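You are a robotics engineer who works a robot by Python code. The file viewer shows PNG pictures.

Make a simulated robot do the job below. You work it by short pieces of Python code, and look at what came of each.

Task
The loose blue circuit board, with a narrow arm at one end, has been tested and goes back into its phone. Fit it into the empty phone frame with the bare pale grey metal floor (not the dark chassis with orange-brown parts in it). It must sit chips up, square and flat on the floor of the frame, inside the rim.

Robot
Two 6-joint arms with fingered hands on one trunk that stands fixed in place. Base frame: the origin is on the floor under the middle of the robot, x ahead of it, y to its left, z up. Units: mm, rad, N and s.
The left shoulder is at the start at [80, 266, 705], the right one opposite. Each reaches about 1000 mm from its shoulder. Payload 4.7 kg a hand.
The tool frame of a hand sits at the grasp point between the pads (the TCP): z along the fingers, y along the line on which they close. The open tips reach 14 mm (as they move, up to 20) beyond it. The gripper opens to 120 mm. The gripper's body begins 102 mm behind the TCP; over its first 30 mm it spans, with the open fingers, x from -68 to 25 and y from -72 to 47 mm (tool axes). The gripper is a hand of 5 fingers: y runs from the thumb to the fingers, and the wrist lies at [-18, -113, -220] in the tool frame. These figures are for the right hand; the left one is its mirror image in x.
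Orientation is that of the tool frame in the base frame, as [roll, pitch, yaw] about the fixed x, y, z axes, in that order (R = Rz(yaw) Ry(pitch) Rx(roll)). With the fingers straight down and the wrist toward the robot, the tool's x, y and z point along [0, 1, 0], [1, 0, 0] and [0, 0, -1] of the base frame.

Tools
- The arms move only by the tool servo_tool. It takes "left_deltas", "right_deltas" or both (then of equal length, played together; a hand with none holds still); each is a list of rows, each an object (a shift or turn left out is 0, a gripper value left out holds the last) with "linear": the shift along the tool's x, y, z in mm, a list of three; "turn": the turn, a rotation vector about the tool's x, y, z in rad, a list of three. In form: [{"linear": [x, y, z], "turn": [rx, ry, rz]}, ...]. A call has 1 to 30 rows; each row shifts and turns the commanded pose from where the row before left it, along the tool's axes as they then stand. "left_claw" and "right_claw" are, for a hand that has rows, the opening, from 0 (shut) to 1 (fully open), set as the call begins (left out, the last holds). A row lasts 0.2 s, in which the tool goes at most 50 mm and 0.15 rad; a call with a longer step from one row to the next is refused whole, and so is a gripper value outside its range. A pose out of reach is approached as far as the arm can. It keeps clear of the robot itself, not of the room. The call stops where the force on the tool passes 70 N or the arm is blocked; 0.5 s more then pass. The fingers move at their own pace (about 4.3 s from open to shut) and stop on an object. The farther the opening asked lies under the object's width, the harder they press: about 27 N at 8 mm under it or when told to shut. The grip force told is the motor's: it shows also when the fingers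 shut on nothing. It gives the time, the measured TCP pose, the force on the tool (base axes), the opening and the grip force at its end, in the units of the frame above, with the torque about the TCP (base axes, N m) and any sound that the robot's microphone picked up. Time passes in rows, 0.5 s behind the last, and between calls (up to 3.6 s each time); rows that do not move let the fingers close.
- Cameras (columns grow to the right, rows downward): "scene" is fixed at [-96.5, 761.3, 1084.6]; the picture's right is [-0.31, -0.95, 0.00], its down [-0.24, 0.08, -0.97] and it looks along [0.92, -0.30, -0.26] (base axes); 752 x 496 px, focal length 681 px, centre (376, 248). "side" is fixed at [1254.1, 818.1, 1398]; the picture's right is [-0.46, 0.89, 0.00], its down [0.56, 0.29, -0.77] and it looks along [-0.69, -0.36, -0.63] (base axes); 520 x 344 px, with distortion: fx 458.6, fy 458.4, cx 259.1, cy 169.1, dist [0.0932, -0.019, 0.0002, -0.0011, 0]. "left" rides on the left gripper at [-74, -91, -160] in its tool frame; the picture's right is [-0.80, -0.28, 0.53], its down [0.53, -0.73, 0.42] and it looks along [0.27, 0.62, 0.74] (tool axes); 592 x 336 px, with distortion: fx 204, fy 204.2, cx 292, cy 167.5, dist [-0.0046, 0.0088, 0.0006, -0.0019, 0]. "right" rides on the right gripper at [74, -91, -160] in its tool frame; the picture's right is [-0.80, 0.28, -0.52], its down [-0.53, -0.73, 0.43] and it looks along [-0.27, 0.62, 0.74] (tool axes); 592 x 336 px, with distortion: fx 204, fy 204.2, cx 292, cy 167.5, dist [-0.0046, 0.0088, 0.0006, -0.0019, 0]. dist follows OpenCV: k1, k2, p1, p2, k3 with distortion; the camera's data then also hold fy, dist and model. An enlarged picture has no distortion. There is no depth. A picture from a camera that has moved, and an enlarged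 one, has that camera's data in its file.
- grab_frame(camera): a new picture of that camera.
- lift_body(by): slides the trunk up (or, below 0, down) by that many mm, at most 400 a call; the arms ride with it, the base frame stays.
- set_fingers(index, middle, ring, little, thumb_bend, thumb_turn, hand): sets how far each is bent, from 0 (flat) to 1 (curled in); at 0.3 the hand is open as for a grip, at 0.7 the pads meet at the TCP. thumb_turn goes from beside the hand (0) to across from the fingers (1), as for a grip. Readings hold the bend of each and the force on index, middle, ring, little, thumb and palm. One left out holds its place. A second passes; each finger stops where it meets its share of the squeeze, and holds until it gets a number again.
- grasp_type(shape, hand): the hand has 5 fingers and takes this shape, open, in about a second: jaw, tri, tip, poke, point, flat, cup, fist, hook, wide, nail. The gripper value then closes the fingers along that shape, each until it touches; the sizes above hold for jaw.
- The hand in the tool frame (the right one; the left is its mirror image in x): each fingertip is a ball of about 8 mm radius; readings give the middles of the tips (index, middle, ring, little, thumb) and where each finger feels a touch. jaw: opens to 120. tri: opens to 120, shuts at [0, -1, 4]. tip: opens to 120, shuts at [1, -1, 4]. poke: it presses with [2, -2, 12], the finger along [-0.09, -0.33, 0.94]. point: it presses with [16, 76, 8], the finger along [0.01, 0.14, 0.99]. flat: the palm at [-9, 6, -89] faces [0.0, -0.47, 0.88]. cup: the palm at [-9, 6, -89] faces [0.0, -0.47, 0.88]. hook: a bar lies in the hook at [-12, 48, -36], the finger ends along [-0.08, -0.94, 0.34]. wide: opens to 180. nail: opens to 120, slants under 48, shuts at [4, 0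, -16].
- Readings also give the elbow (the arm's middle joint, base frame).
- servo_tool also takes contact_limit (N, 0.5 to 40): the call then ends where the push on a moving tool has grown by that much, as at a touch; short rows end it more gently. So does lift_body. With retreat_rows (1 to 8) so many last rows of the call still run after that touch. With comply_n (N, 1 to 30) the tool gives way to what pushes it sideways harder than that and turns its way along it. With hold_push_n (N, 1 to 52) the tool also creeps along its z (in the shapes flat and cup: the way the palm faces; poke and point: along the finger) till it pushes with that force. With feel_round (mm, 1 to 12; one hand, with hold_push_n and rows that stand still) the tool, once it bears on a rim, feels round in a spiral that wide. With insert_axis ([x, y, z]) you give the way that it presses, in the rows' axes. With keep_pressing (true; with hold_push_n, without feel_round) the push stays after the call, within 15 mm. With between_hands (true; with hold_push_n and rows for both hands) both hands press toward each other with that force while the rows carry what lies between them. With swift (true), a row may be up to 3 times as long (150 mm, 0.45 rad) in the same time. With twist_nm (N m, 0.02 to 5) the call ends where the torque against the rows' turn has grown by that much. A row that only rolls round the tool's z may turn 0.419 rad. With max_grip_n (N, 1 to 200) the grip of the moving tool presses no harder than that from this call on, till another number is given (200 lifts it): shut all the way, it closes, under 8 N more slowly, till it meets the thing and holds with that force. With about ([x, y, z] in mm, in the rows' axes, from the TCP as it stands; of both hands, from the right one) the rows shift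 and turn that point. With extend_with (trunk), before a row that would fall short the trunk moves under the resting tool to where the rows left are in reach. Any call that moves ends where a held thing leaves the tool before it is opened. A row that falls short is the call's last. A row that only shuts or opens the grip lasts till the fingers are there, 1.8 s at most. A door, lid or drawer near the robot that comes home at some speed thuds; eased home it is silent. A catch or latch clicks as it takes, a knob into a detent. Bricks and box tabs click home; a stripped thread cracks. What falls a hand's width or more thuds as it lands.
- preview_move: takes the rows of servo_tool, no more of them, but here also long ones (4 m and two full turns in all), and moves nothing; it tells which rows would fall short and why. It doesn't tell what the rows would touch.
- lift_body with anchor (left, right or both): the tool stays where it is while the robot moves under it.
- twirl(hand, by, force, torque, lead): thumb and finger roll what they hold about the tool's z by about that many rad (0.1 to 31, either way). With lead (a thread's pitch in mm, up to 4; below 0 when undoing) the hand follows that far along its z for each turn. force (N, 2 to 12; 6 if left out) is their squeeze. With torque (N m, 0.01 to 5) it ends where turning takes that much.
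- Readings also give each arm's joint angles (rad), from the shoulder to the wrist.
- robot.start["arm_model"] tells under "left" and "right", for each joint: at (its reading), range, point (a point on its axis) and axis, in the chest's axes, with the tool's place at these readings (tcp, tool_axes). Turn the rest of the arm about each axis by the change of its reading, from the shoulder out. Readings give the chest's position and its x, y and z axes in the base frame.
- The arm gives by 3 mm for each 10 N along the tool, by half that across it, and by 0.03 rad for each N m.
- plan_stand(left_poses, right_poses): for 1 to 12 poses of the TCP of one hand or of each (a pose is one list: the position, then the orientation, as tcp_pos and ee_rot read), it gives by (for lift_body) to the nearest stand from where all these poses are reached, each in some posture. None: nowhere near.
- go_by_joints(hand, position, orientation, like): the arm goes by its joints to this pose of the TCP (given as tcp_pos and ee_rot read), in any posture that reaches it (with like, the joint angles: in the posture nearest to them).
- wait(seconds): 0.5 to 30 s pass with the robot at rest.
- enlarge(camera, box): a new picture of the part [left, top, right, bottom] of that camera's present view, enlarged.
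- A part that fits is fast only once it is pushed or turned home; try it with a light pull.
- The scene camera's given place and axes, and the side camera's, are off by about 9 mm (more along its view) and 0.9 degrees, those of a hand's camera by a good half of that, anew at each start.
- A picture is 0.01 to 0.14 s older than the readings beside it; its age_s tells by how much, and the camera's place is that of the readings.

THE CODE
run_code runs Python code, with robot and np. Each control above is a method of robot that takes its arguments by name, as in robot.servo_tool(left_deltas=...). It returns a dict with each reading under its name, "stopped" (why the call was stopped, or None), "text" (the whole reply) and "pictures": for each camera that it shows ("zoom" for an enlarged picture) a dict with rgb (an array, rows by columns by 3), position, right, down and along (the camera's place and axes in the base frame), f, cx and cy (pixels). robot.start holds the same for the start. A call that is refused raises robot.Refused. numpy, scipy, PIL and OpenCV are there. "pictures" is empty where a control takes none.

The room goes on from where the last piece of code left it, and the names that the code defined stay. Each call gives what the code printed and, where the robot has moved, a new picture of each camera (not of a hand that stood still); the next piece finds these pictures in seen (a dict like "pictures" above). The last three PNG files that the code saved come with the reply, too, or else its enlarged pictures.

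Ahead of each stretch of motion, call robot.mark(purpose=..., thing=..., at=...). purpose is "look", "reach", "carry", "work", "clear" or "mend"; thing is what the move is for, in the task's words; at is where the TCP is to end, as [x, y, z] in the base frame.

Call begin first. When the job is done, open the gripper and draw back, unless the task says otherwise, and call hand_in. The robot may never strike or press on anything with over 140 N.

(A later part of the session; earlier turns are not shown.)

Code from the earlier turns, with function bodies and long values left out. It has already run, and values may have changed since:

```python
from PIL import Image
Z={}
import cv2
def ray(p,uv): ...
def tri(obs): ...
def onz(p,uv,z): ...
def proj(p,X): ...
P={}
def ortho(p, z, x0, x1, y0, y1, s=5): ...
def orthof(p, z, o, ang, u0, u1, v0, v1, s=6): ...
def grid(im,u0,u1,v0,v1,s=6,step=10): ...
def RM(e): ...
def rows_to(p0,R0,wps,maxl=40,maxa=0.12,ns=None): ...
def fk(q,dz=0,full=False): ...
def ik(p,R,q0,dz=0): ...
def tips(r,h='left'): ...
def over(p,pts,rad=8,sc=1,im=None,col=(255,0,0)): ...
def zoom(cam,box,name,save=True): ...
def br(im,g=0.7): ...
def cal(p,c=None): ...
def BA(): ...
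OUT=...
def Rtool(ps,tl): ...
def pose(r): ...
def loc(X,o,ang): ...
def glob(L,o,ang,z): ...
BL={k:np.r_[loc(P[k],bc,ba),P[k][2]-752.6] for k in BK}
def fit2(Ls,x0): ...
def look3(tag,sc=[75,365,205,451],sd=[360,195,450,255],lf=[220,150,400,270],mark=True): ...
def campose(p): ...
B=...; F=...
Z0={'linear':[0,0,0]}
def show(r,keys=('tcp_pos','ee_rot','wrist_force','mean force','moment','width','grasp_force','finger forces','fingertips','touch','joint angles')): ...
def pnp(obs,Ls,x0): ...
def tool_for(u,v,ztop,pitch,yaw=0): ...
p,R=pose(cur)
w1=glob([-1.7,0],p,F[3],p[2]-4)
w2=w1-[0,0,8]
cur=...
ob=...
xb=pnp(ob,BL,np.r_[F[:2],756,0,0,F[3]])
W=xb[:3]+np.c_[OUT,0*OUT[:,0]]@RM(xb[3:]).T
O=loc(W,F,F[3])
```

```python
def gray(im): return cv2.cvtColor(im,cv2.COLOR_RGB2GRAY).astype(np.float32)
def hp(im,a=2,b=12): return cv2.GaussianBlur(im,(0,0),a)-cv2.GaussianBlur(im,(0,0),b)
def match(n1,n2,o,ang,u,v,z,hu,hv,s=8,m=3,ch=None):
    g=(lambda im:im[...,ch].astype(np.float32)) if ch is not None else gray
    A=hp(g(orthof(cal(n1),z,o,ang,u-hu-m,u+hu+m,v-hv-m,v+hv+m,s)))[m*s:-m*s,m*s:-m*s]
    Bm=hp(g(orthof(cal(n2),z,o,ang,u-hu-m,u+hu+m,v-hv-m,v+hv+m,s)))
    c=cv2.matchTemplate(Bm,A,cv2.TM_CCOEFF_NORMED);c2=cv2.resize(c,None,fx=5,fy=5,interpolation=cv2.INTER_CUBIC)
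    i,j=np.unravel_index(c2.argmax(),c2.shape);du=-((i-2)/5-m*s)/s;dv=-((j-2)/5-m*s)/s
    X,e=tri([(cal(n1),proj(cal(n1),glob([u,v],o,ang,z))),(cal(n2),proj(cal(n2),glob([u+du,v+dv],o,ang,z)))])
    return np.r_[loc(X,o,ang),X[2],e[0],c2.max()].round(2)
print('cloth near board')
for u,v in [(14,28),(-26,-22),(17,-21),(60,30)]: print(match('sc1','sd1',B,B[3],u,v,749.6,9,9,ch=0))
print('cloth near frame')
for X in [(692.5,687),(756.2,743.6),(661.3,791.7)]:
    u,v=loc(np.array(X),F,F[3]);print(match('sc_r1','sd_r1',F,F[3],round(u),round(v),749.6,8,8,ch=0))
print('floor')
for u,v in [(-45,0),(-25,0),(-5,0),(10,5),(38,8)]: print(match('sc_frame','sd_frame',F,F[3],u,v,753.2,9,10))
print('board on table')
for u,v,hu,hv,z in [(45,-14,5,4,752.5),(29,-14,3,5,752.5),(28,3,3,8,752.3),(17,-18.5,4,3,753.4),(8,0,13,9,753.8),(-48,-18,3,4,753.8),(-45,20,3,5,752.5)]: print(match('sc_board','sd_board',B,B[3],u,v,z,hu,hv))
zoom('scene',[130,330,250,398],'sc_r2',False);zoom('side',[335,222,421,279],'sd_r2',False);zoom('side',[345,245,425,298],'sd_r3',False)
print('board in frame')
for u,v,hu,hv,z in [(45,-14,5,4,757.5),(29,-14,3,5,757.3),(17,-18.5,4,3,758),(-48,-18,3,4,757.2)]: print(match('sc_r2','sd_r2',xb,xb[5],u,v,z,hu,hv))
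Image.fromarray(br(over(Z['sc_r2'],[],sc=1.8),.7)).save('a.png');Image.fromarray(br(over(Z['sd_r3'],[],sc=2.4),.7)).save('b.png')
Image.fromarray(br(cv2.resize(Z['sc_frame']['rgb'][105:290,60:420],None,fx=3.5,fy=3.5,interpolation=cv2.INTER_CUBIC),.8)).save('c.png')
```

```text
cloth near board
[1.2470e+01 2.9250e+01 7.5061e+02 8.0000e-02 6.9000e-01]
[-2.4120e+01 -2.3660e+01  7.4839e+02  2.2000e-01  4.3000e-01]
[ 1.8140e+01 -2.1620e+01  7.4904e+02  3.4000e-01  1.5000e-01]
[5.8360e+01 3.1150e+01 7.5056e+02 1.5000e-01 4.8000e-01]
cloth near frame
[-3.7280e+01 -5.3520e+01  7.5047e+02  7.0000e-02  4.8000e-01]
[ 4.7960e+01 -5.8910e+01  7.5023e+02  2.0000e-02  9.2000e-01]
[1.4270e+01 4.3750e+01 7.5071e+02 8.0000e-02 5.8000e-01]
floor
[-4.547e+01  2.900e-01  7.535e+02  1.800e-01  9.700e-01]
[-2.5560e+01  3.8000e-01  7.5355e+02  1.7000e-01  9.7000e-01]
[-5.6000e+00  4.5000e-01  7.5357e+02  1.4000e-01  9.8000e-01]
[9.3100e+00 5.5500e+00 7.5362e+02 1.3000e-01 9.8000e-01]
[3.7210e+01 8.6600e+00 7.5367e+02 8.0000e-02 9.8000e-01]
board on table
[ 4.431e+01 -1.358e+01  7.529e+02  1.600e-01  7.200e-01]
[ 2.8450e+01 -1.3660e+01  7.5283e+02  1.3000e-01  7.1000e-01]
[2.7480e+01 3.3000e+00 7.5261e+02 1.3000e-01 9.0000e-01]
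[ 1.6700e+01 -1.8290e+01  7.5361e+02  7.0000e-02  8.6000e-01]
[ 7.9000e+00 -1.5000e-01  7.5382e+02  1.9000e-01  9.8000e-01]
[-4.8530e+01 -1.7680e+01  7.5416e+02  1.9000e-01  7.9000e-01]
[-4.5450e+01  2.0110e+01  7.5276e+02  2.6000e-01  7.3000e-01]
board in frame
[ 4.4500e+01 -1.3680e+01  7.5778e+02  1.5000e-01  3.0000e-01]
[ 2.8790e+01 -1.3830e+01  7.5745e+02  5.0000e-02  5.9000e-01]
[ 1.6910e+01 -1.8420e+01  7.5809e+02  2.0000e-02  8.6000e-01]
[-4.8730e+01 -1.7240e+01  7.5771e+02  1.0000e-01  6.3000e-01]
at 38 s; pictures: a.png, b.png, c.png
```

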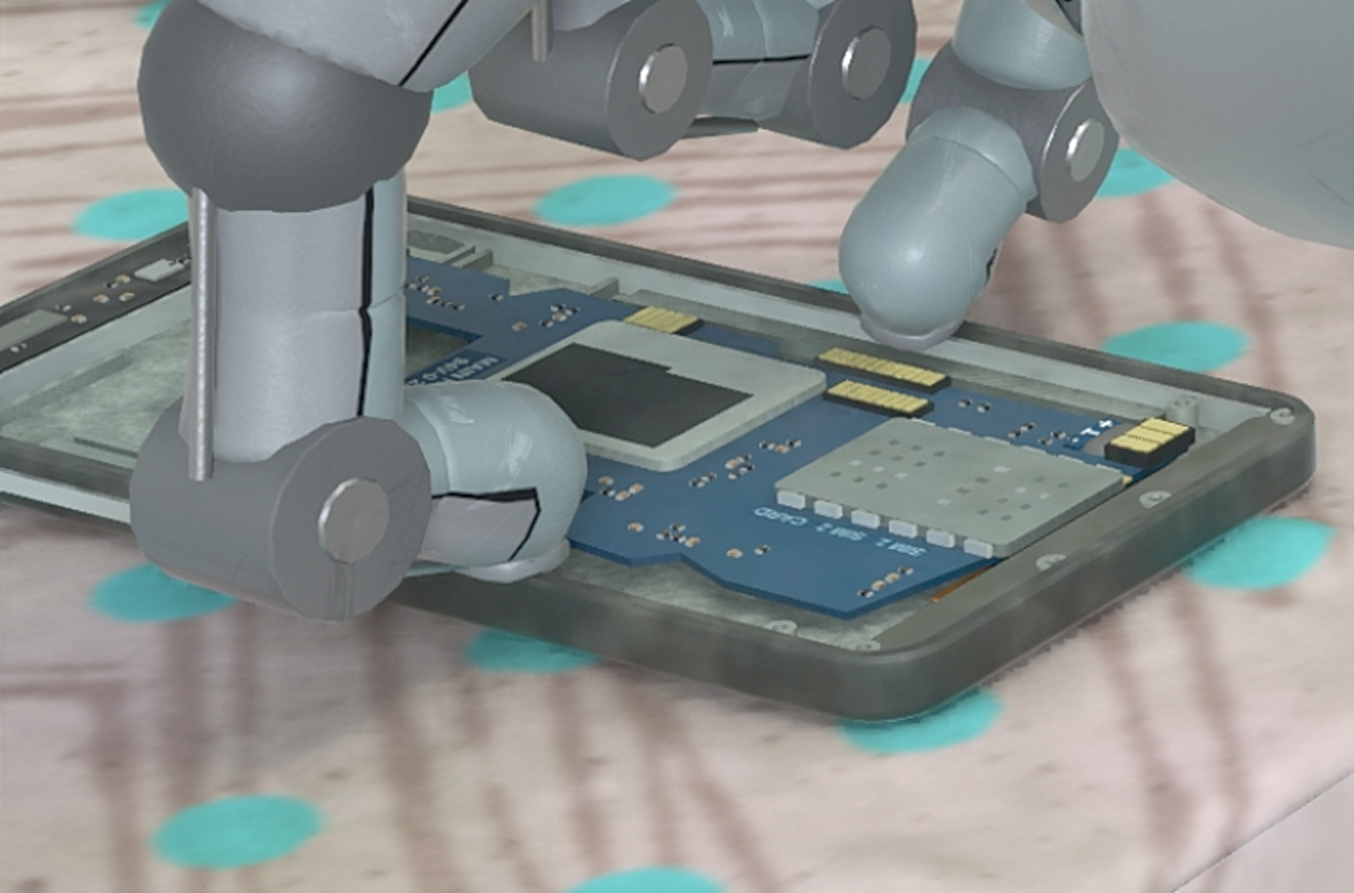

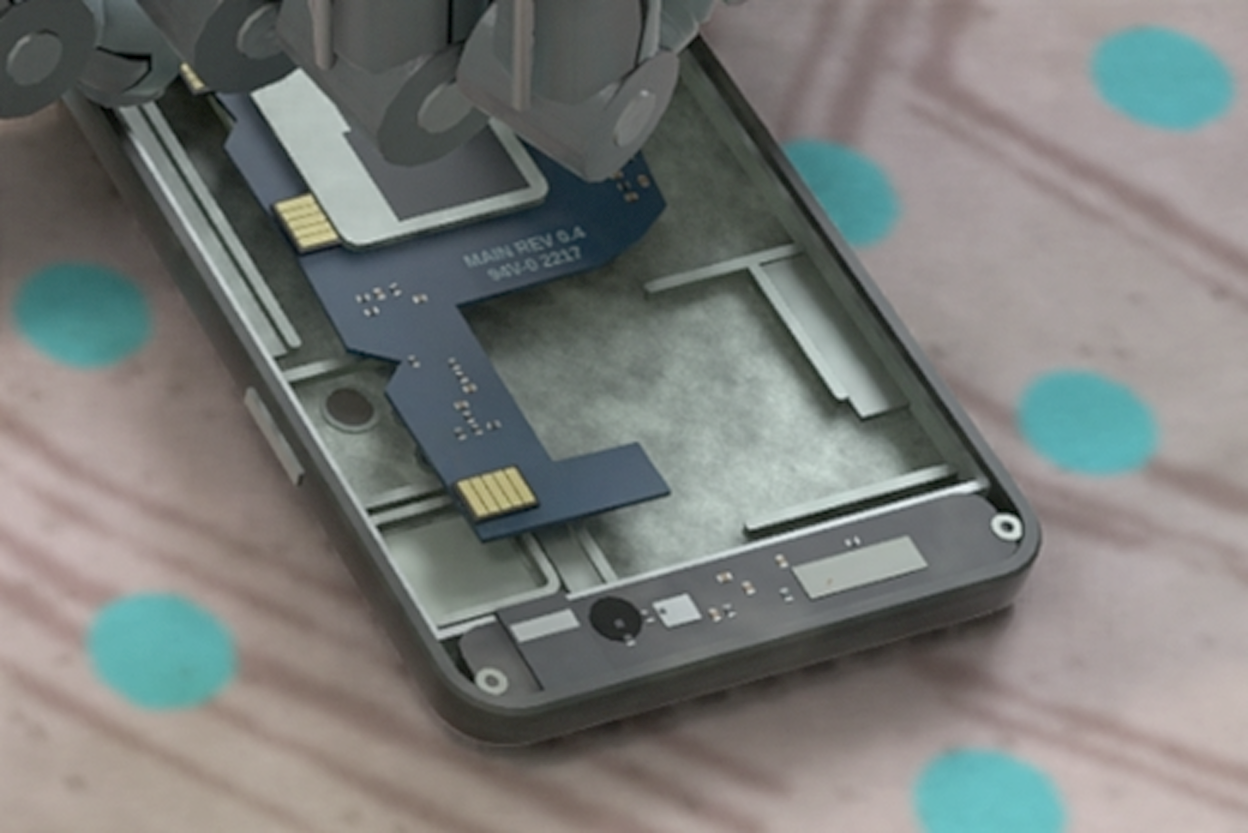

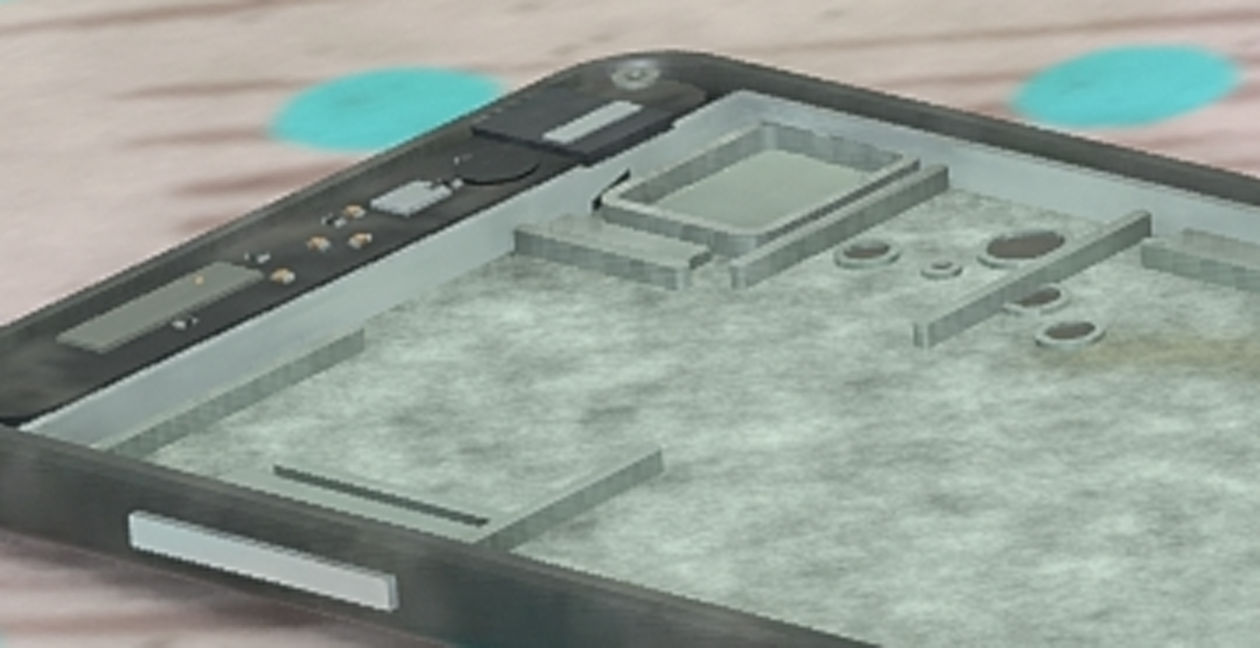

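```python
p,R=pose(cur);up=p+[0,0,5];tg=glob([12,-2],xb,xb[5],p[2]+4);print(tg)
robot.mark(purpose='work',thing='blue circuit board',at=[round(tg[0],1),round(tg[1],1),751.5])
cur=robot.servo_tool(left_deltas=rows_to(p,R,[(up,R)],ns=[1]));show(cur,('tcp_pos','finger forces'))
cur=robot.servo_tool(left_deltas=rows_to(up,R,[(tg,R)],ns=[5]),left_claw=14/120);show(cur,('tcp_pos','finger forces','fingertips','width'))
cur=robot.servo_tool(left_deltas=[Z0]*9,hold_push_n=4);show(cur)
look3('p1',sc=[110,320,255,405],sd=[325,215,425,298],lf=[220,140,400,270]);P1=cur
```

```text
[683.12111142 748.46977842 755.7       ]
t 38.5 stopped None
    left_tcp_pos: [665.2, 736.7, 755.6]
    left_finger forces: [0.1, 0.0, 0.1, 0.0, 0.1, 0.0]
t 39.9 stopped None
    left_tcp_pos: [674.4, 744.4, 754.4]
    left_width: 17.3
    left_finger forces: [0.1, 0.0, 0.0, 0.1, 0.1, 0.0]
    left_fingertips: [[-3.9, 16.0, -13.5], [10.6, -5.7, -55.6], [30.0, -7.4, -65.6], [42.9, -9.9, -73.9], [-3.4, -19.4, -16.1]]
t 42.0 stopped None
    left_tcp_pos: [674.3, 743.9, 750.2]
    left_ee_rot: [3.125, -0.048, 0.794]
    left_wrist_force: [0.0, -0.2, 5.5]
    left_mean force: [-0.17, 0.01, 2.42]
    left_moment: [-0.04, -0.02, -0.03]
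    left_width: 14.4
    left_grasp_force: 0.1
    left_finger forces: [4.6, 0.0, 0.0, 0.0, 0.0, 0.0]
    left_fingertips: [[-4.3, 15.1, -14.8], [10.6, -5.7, -55.6], [29.7, -8.5, -66.1], [42.3, -9.5, -73.2], [-2.7, -16.4, -16.2]]
    left_touch: [[-8.1, 9.9, -6.8], -, -, -, -]
    left_joint angles: [1.218, 1.107, 0.0, 0.099, 1.127, -1.604, -1.58]
at 42 s; pictures: scene, left, side, a.png, b.png, c.png
```

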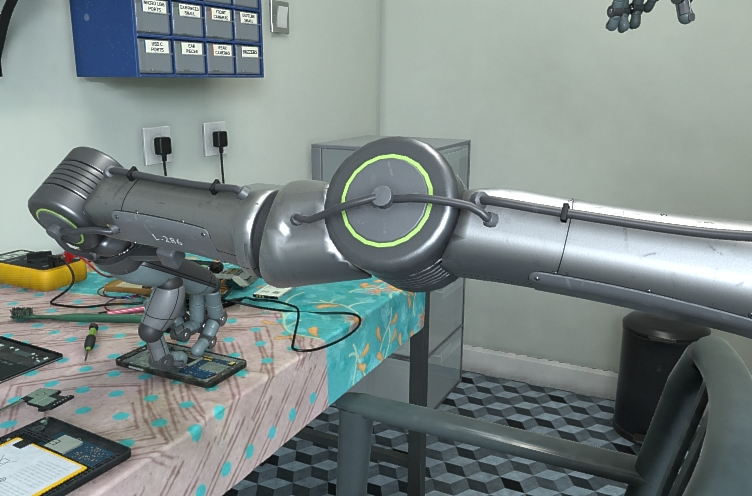

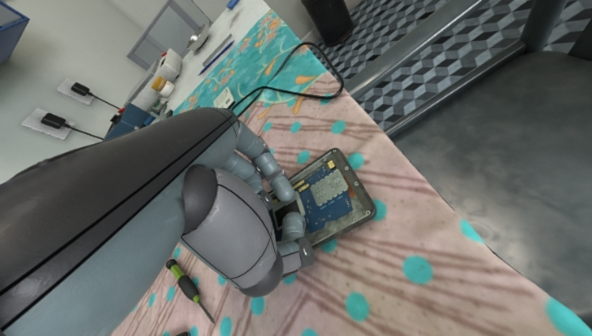

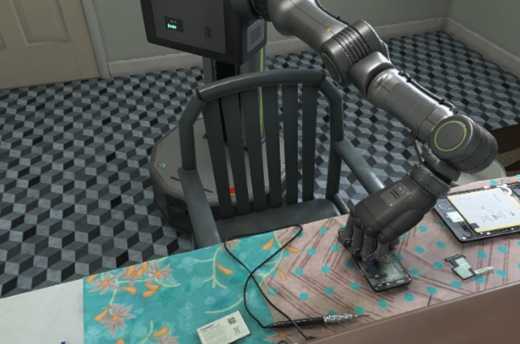

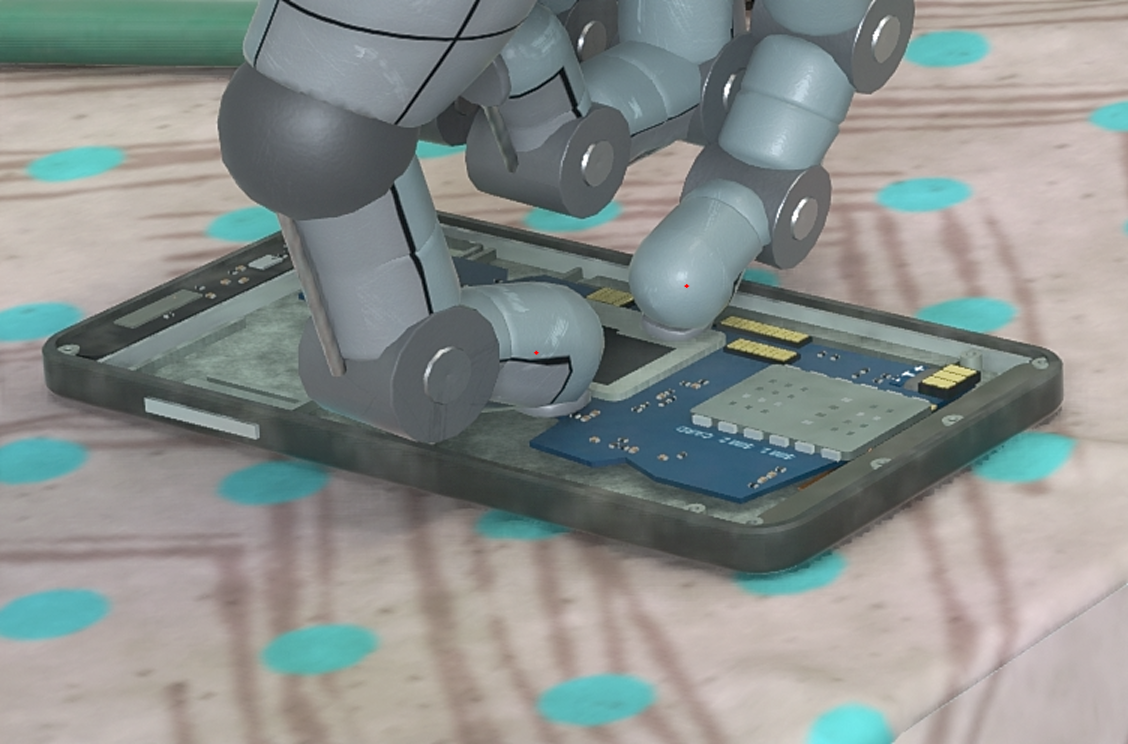

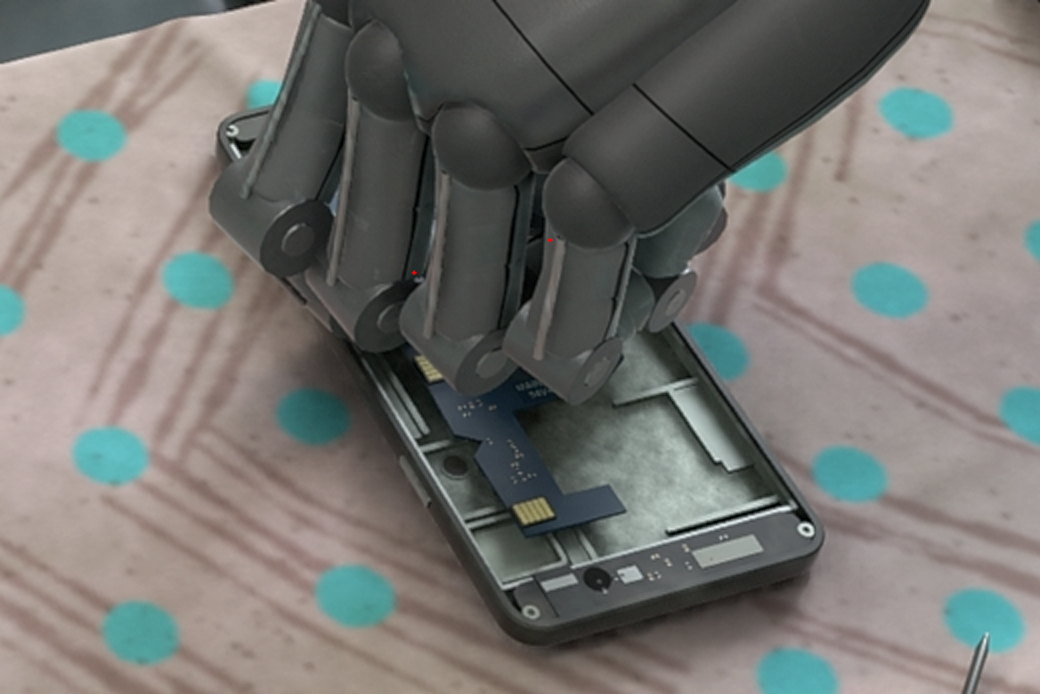

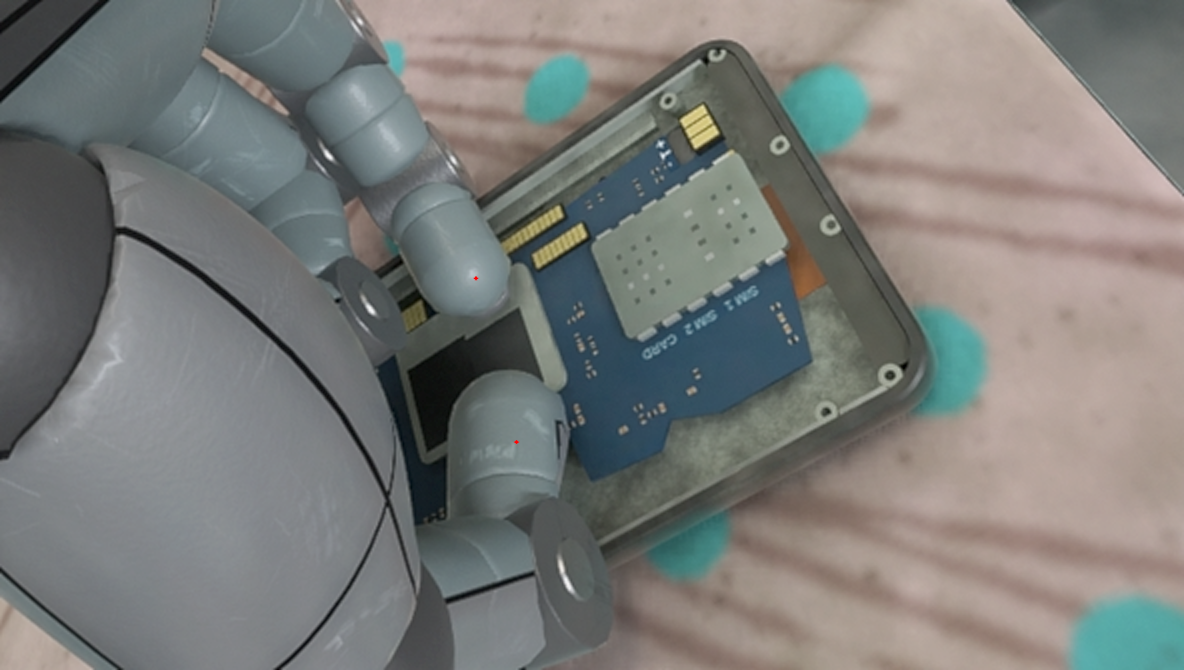

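```python
p,R=pose(cur)
w1=p+[-1.5,-1.2,14];w2=p+[-20,-15,50];w3=np.array([560,700,880.]);R3=Rtool(55,3)
rows1=rows_to(p,R,[(w1,R),(w2,R)],ns=[2,2]);rows2=rows_to(w2,R,[(w3,R3)],ns=[8])
print(robot.preview_move(left_deltas=rows1[:2])['text'])
print(robot.preview_move(left_deltas=rows1)['text'])
print(robot.preview_move(left_deltas=rows1+rows2)['text']);print(tips(cur).round())
```

```text
every row is in reach
left fingertips at the last pose, as now bent (base frame): [[680.0, 728.0, 777.0], [674.0, 751.0, 819.0], [684.0, 767.0, 830.0], [692.0, 777.0, 837.0], [659.0, 750.0, 778.0]]
every row is in reach
left fingertips at the last pose, as now bent (base frame): [[661.0, 714.0, 813.0], [655.0, 737.0, 855.0], [666.0, 754.0, 866.0], [674.0, 763.0, 873.0], [640.0, 736.0, 814.0]]
every row is in reach
left fingertips at the last pose, as now bent (base frame): [[569.0, 686.0, 893.0], [559.0, 707.0, 934.0], [567.0, 726.0, 945.0], [574.0, 736.0, 953.0], [544.0, 705.0, 894.0]]
[[681. 730. 765.]
 [675. 754. 806.]
 [686. 770. 817.]
 [694. 779. 825.]
 [660. 753. 766.]]
at 42 s; pictures: scene, side
```

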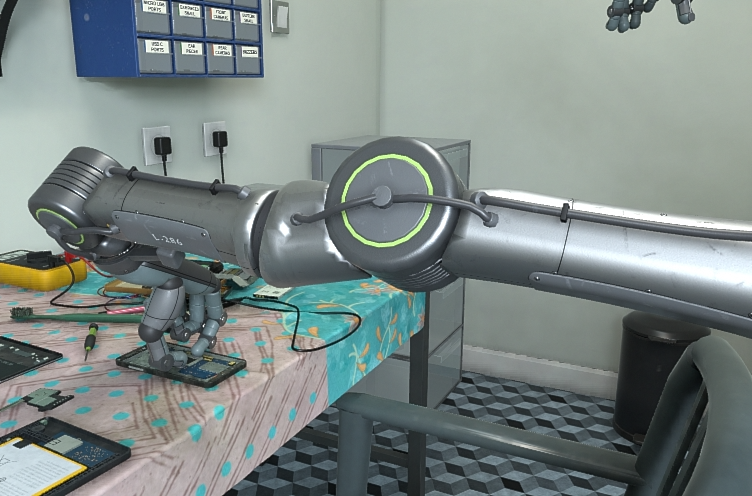

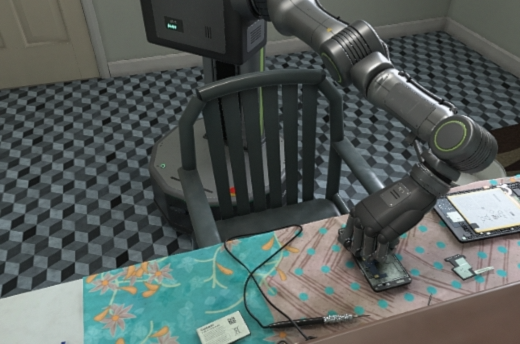

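```python
robot.mark(purpose='clear',thing='blue circuit board',at=w3.tolist())
cur=robot.servo_tool(left_deltas=rows1);show(cur,('tcp_pos','finger forces','joint angles'))
if cur['left_tcp_pos'][2]>785:
    cur=robot.servo_tool(left_deltas=rows_to(w2,R,[(w3,R3)],ns=[12]),left_claw=1.0);show(cur)
look3('e1',sc=[110,320,255,405],sd=[330,215,420,297],lf=[200,60,400,200],mark=False)
```

```text
t 44.2 stopped None
    left_tcp_pos: [654.6, 726.9, 798.6]
    left_finger forces: [0.1, 0.0, 0.0, 0.0, 0.1, 0.0]
    left_joint angles: [0.941, 1.183, 0.0, 0.67, 1.382, -1.717, -1.211]
t 47.2 stopped None
    left_tcp_pos: [560.5, 697.2, 878.8]
    left_ee_rot: [-3.141, -0.058, 0.954]
    left_wrist_force: [-0.9, -0.4, -0.2]
    left_moment: [0.0, 0.03, 0.01]
    left_width: 108.2
    left_grasp_force: 0.1
    left_finger forces: [0.0, 0.1, 0.0, 0.0, 0.1, 0.1]
    left_fingertips: [[-0.1, 67.2, 2.7], [10.6, -5.7, -55.6], [29.7, -8.5, -66.1], [42.3, -9.5, -73.2], [-0.3, -68.7, 1.2]]
    left_joint angles: [0.527, 1.52, 0.0, 1.267, 1.806, -1.524, -0.719]
at 47 s; pictures: scene, left, side, a.png, b.png, c.png
```

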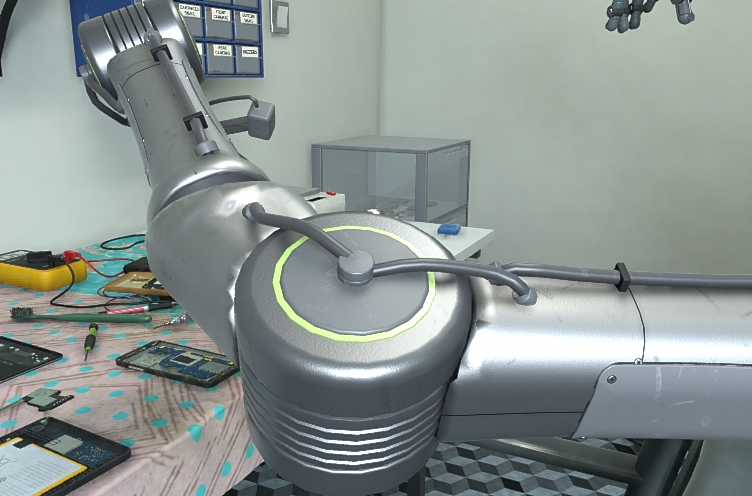

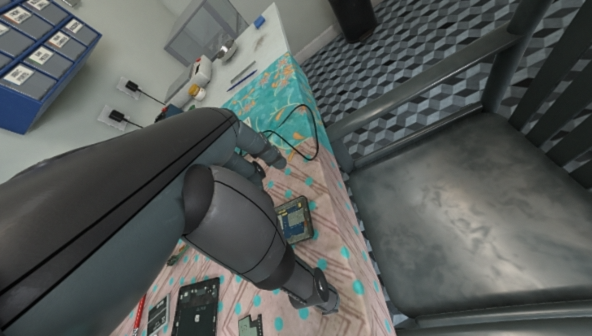

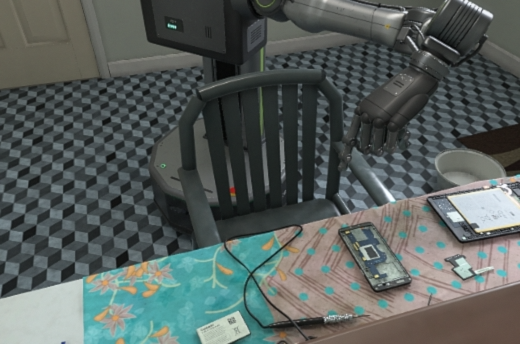

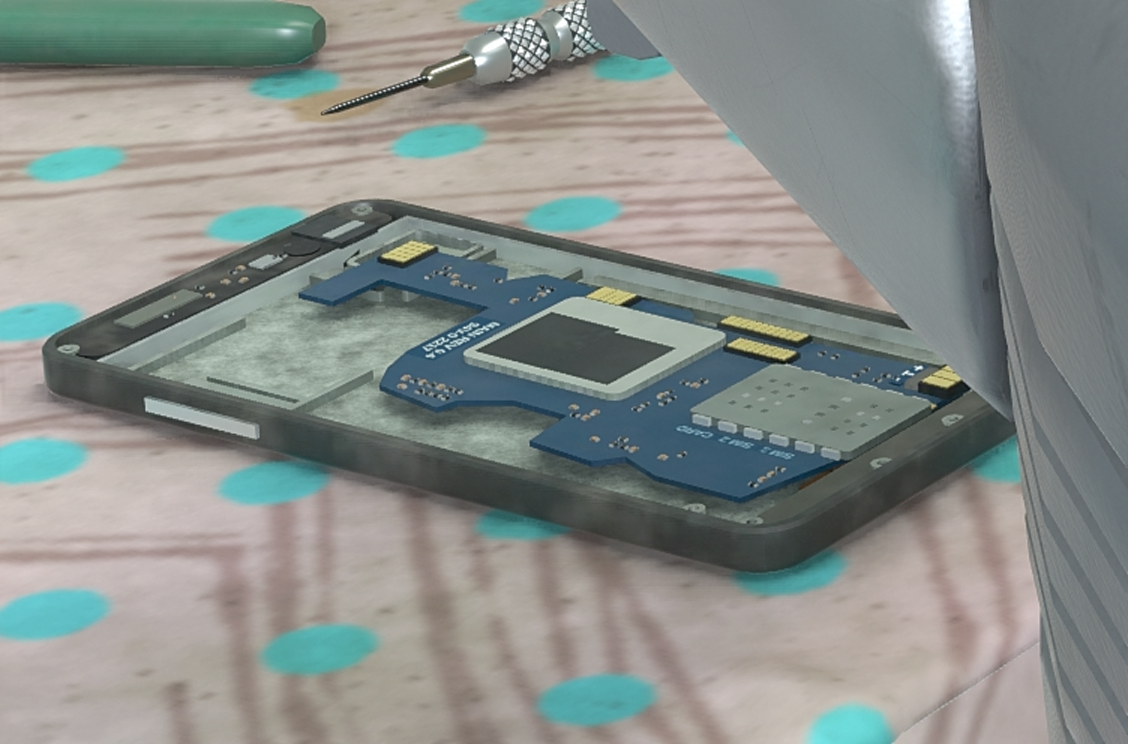

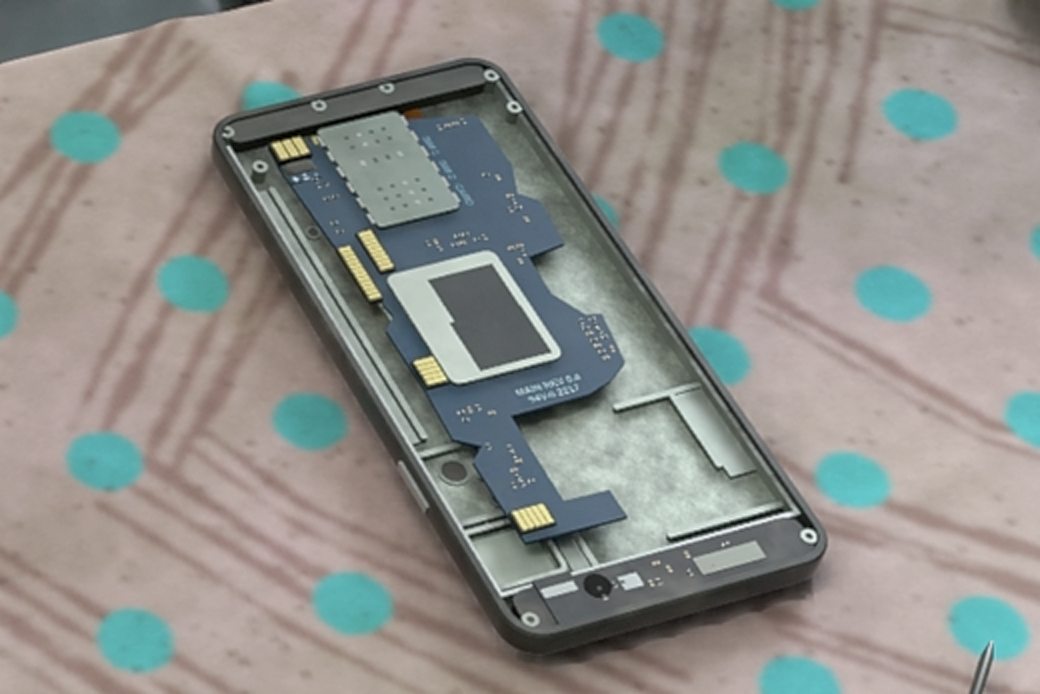

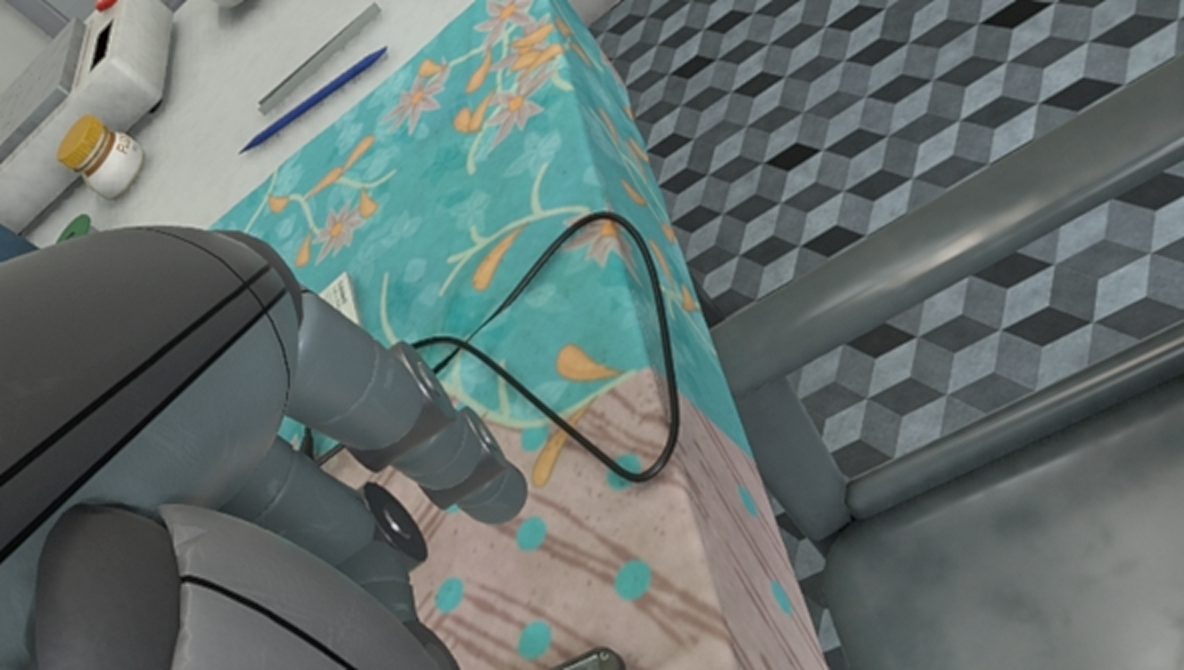

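```python
np.set_printoptions(suppress=True)
zoom('scene',[122,325,247,400],'sc_e2',False)
rowsM=[]
for u,v,hu,hv,z in [(58,-17,3,4,753.6),(45,-14,5,4,752.8),(28,3,3,8,752.6),(17,-18.5,4,3,753.6),(8,0,13,9,753.8),(19,20,5,3,752.8),(-13,-17,7,4,753.6),(-16,22,5,3,752.8),(-36,0,12,7,754),(-45,20,3,5,752.8)]:
    a=match('sc_board','sd_board',B,B[3],u,v,z,hu,hv);b=match('sc_e2','sd_e1',xb,xb[5],u,v,z+4.2+.014*u,hu,hv)
    print(u,v,a[2],b[2],round(b[2]-a[2],2),a[4],b[4]);rowsM.append((u,v,b[2]-a[2]))
M=np.array(rowsM);c=np.linalg.lstsq(np.c_[M[:,:2],np.ones(len(M))],M[:,2],rcond=None)[0];print('tilt',np.degrees(c[:2]),'lift',c[2])
im=grid(orthof(cal('sd_e1'),757,F,F[3],-76,76,-42,42,7),-76,76,-42,42,7)
im2=grid(orthof(cal('sc_e2'),757,F,F[3],-76,76,-42,42,7),-76,76,-42,42,7)
Image.fromarray(np.hstack([im2,im])).save('final.png')
```

```text
58 -17 753.52 758.81 5.29 0.66 0.94
45 -14 752.88 757.84 4.96 0.74 0.66
28 3 752.59 757.3 4.71 0.88 0.9
17 -18.5 753.61 758.17 4.56 0.87 0.91
8 0 753.82 758.3 4.48 0.98 0.82
19 20 752.87 757.37 4.5 0.55 0.3
-13 -17 753.55 757.66 4.11 0.9 0.91
-16 22 752.82 756.82 4.0 0.77 0.71
-36 0 753.79 757.61 3.82 0.95 0.83
-45 20 752.76 756.35 3.59 0.74 0.74
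tilt [ 0.85219225 -0.14425589] lift 4.30494419440437
at 49 s; pictures: final.png
```

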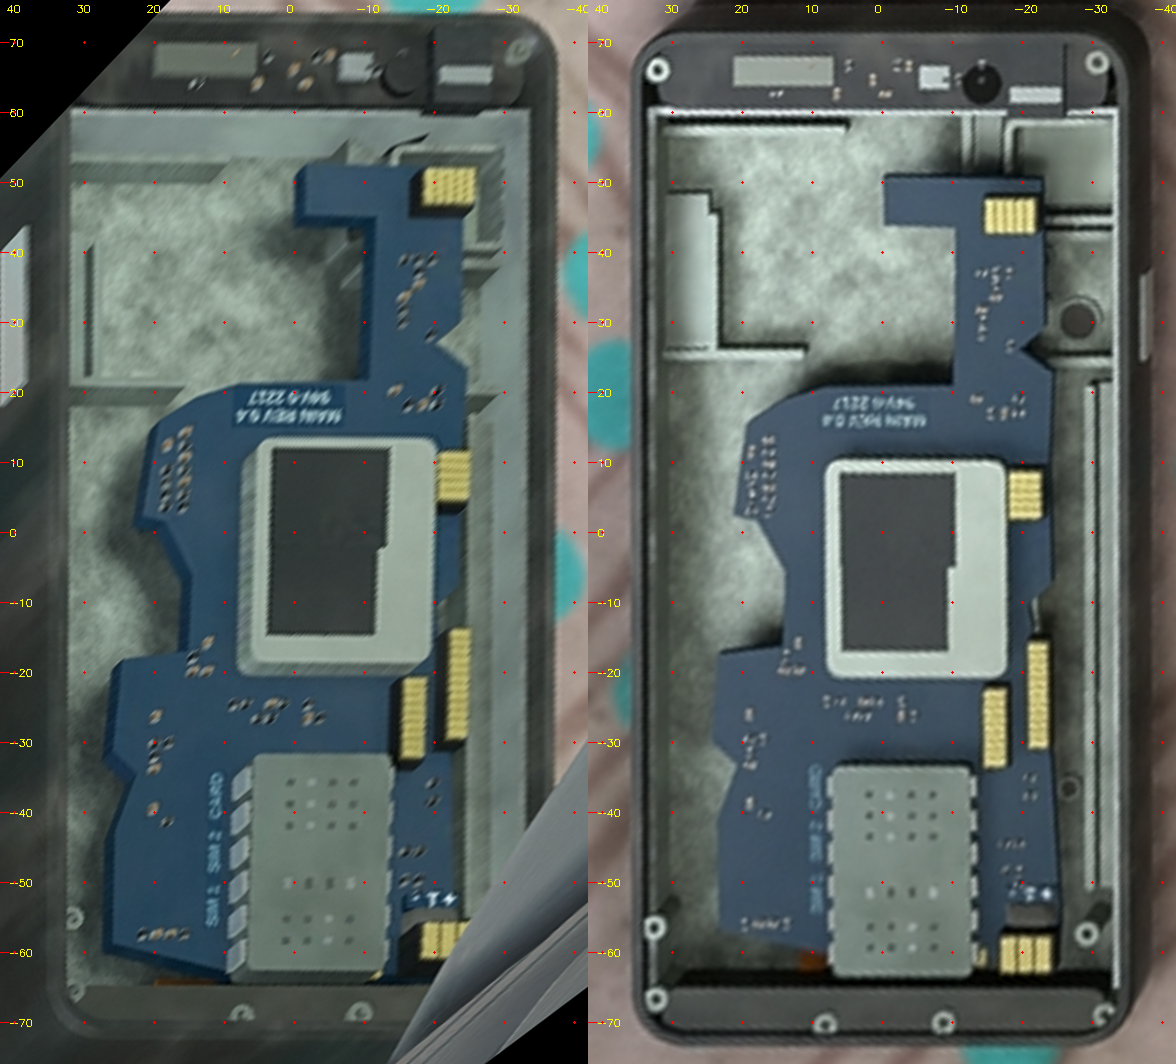

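Request:
hand_in()

```text
Handed in.
```

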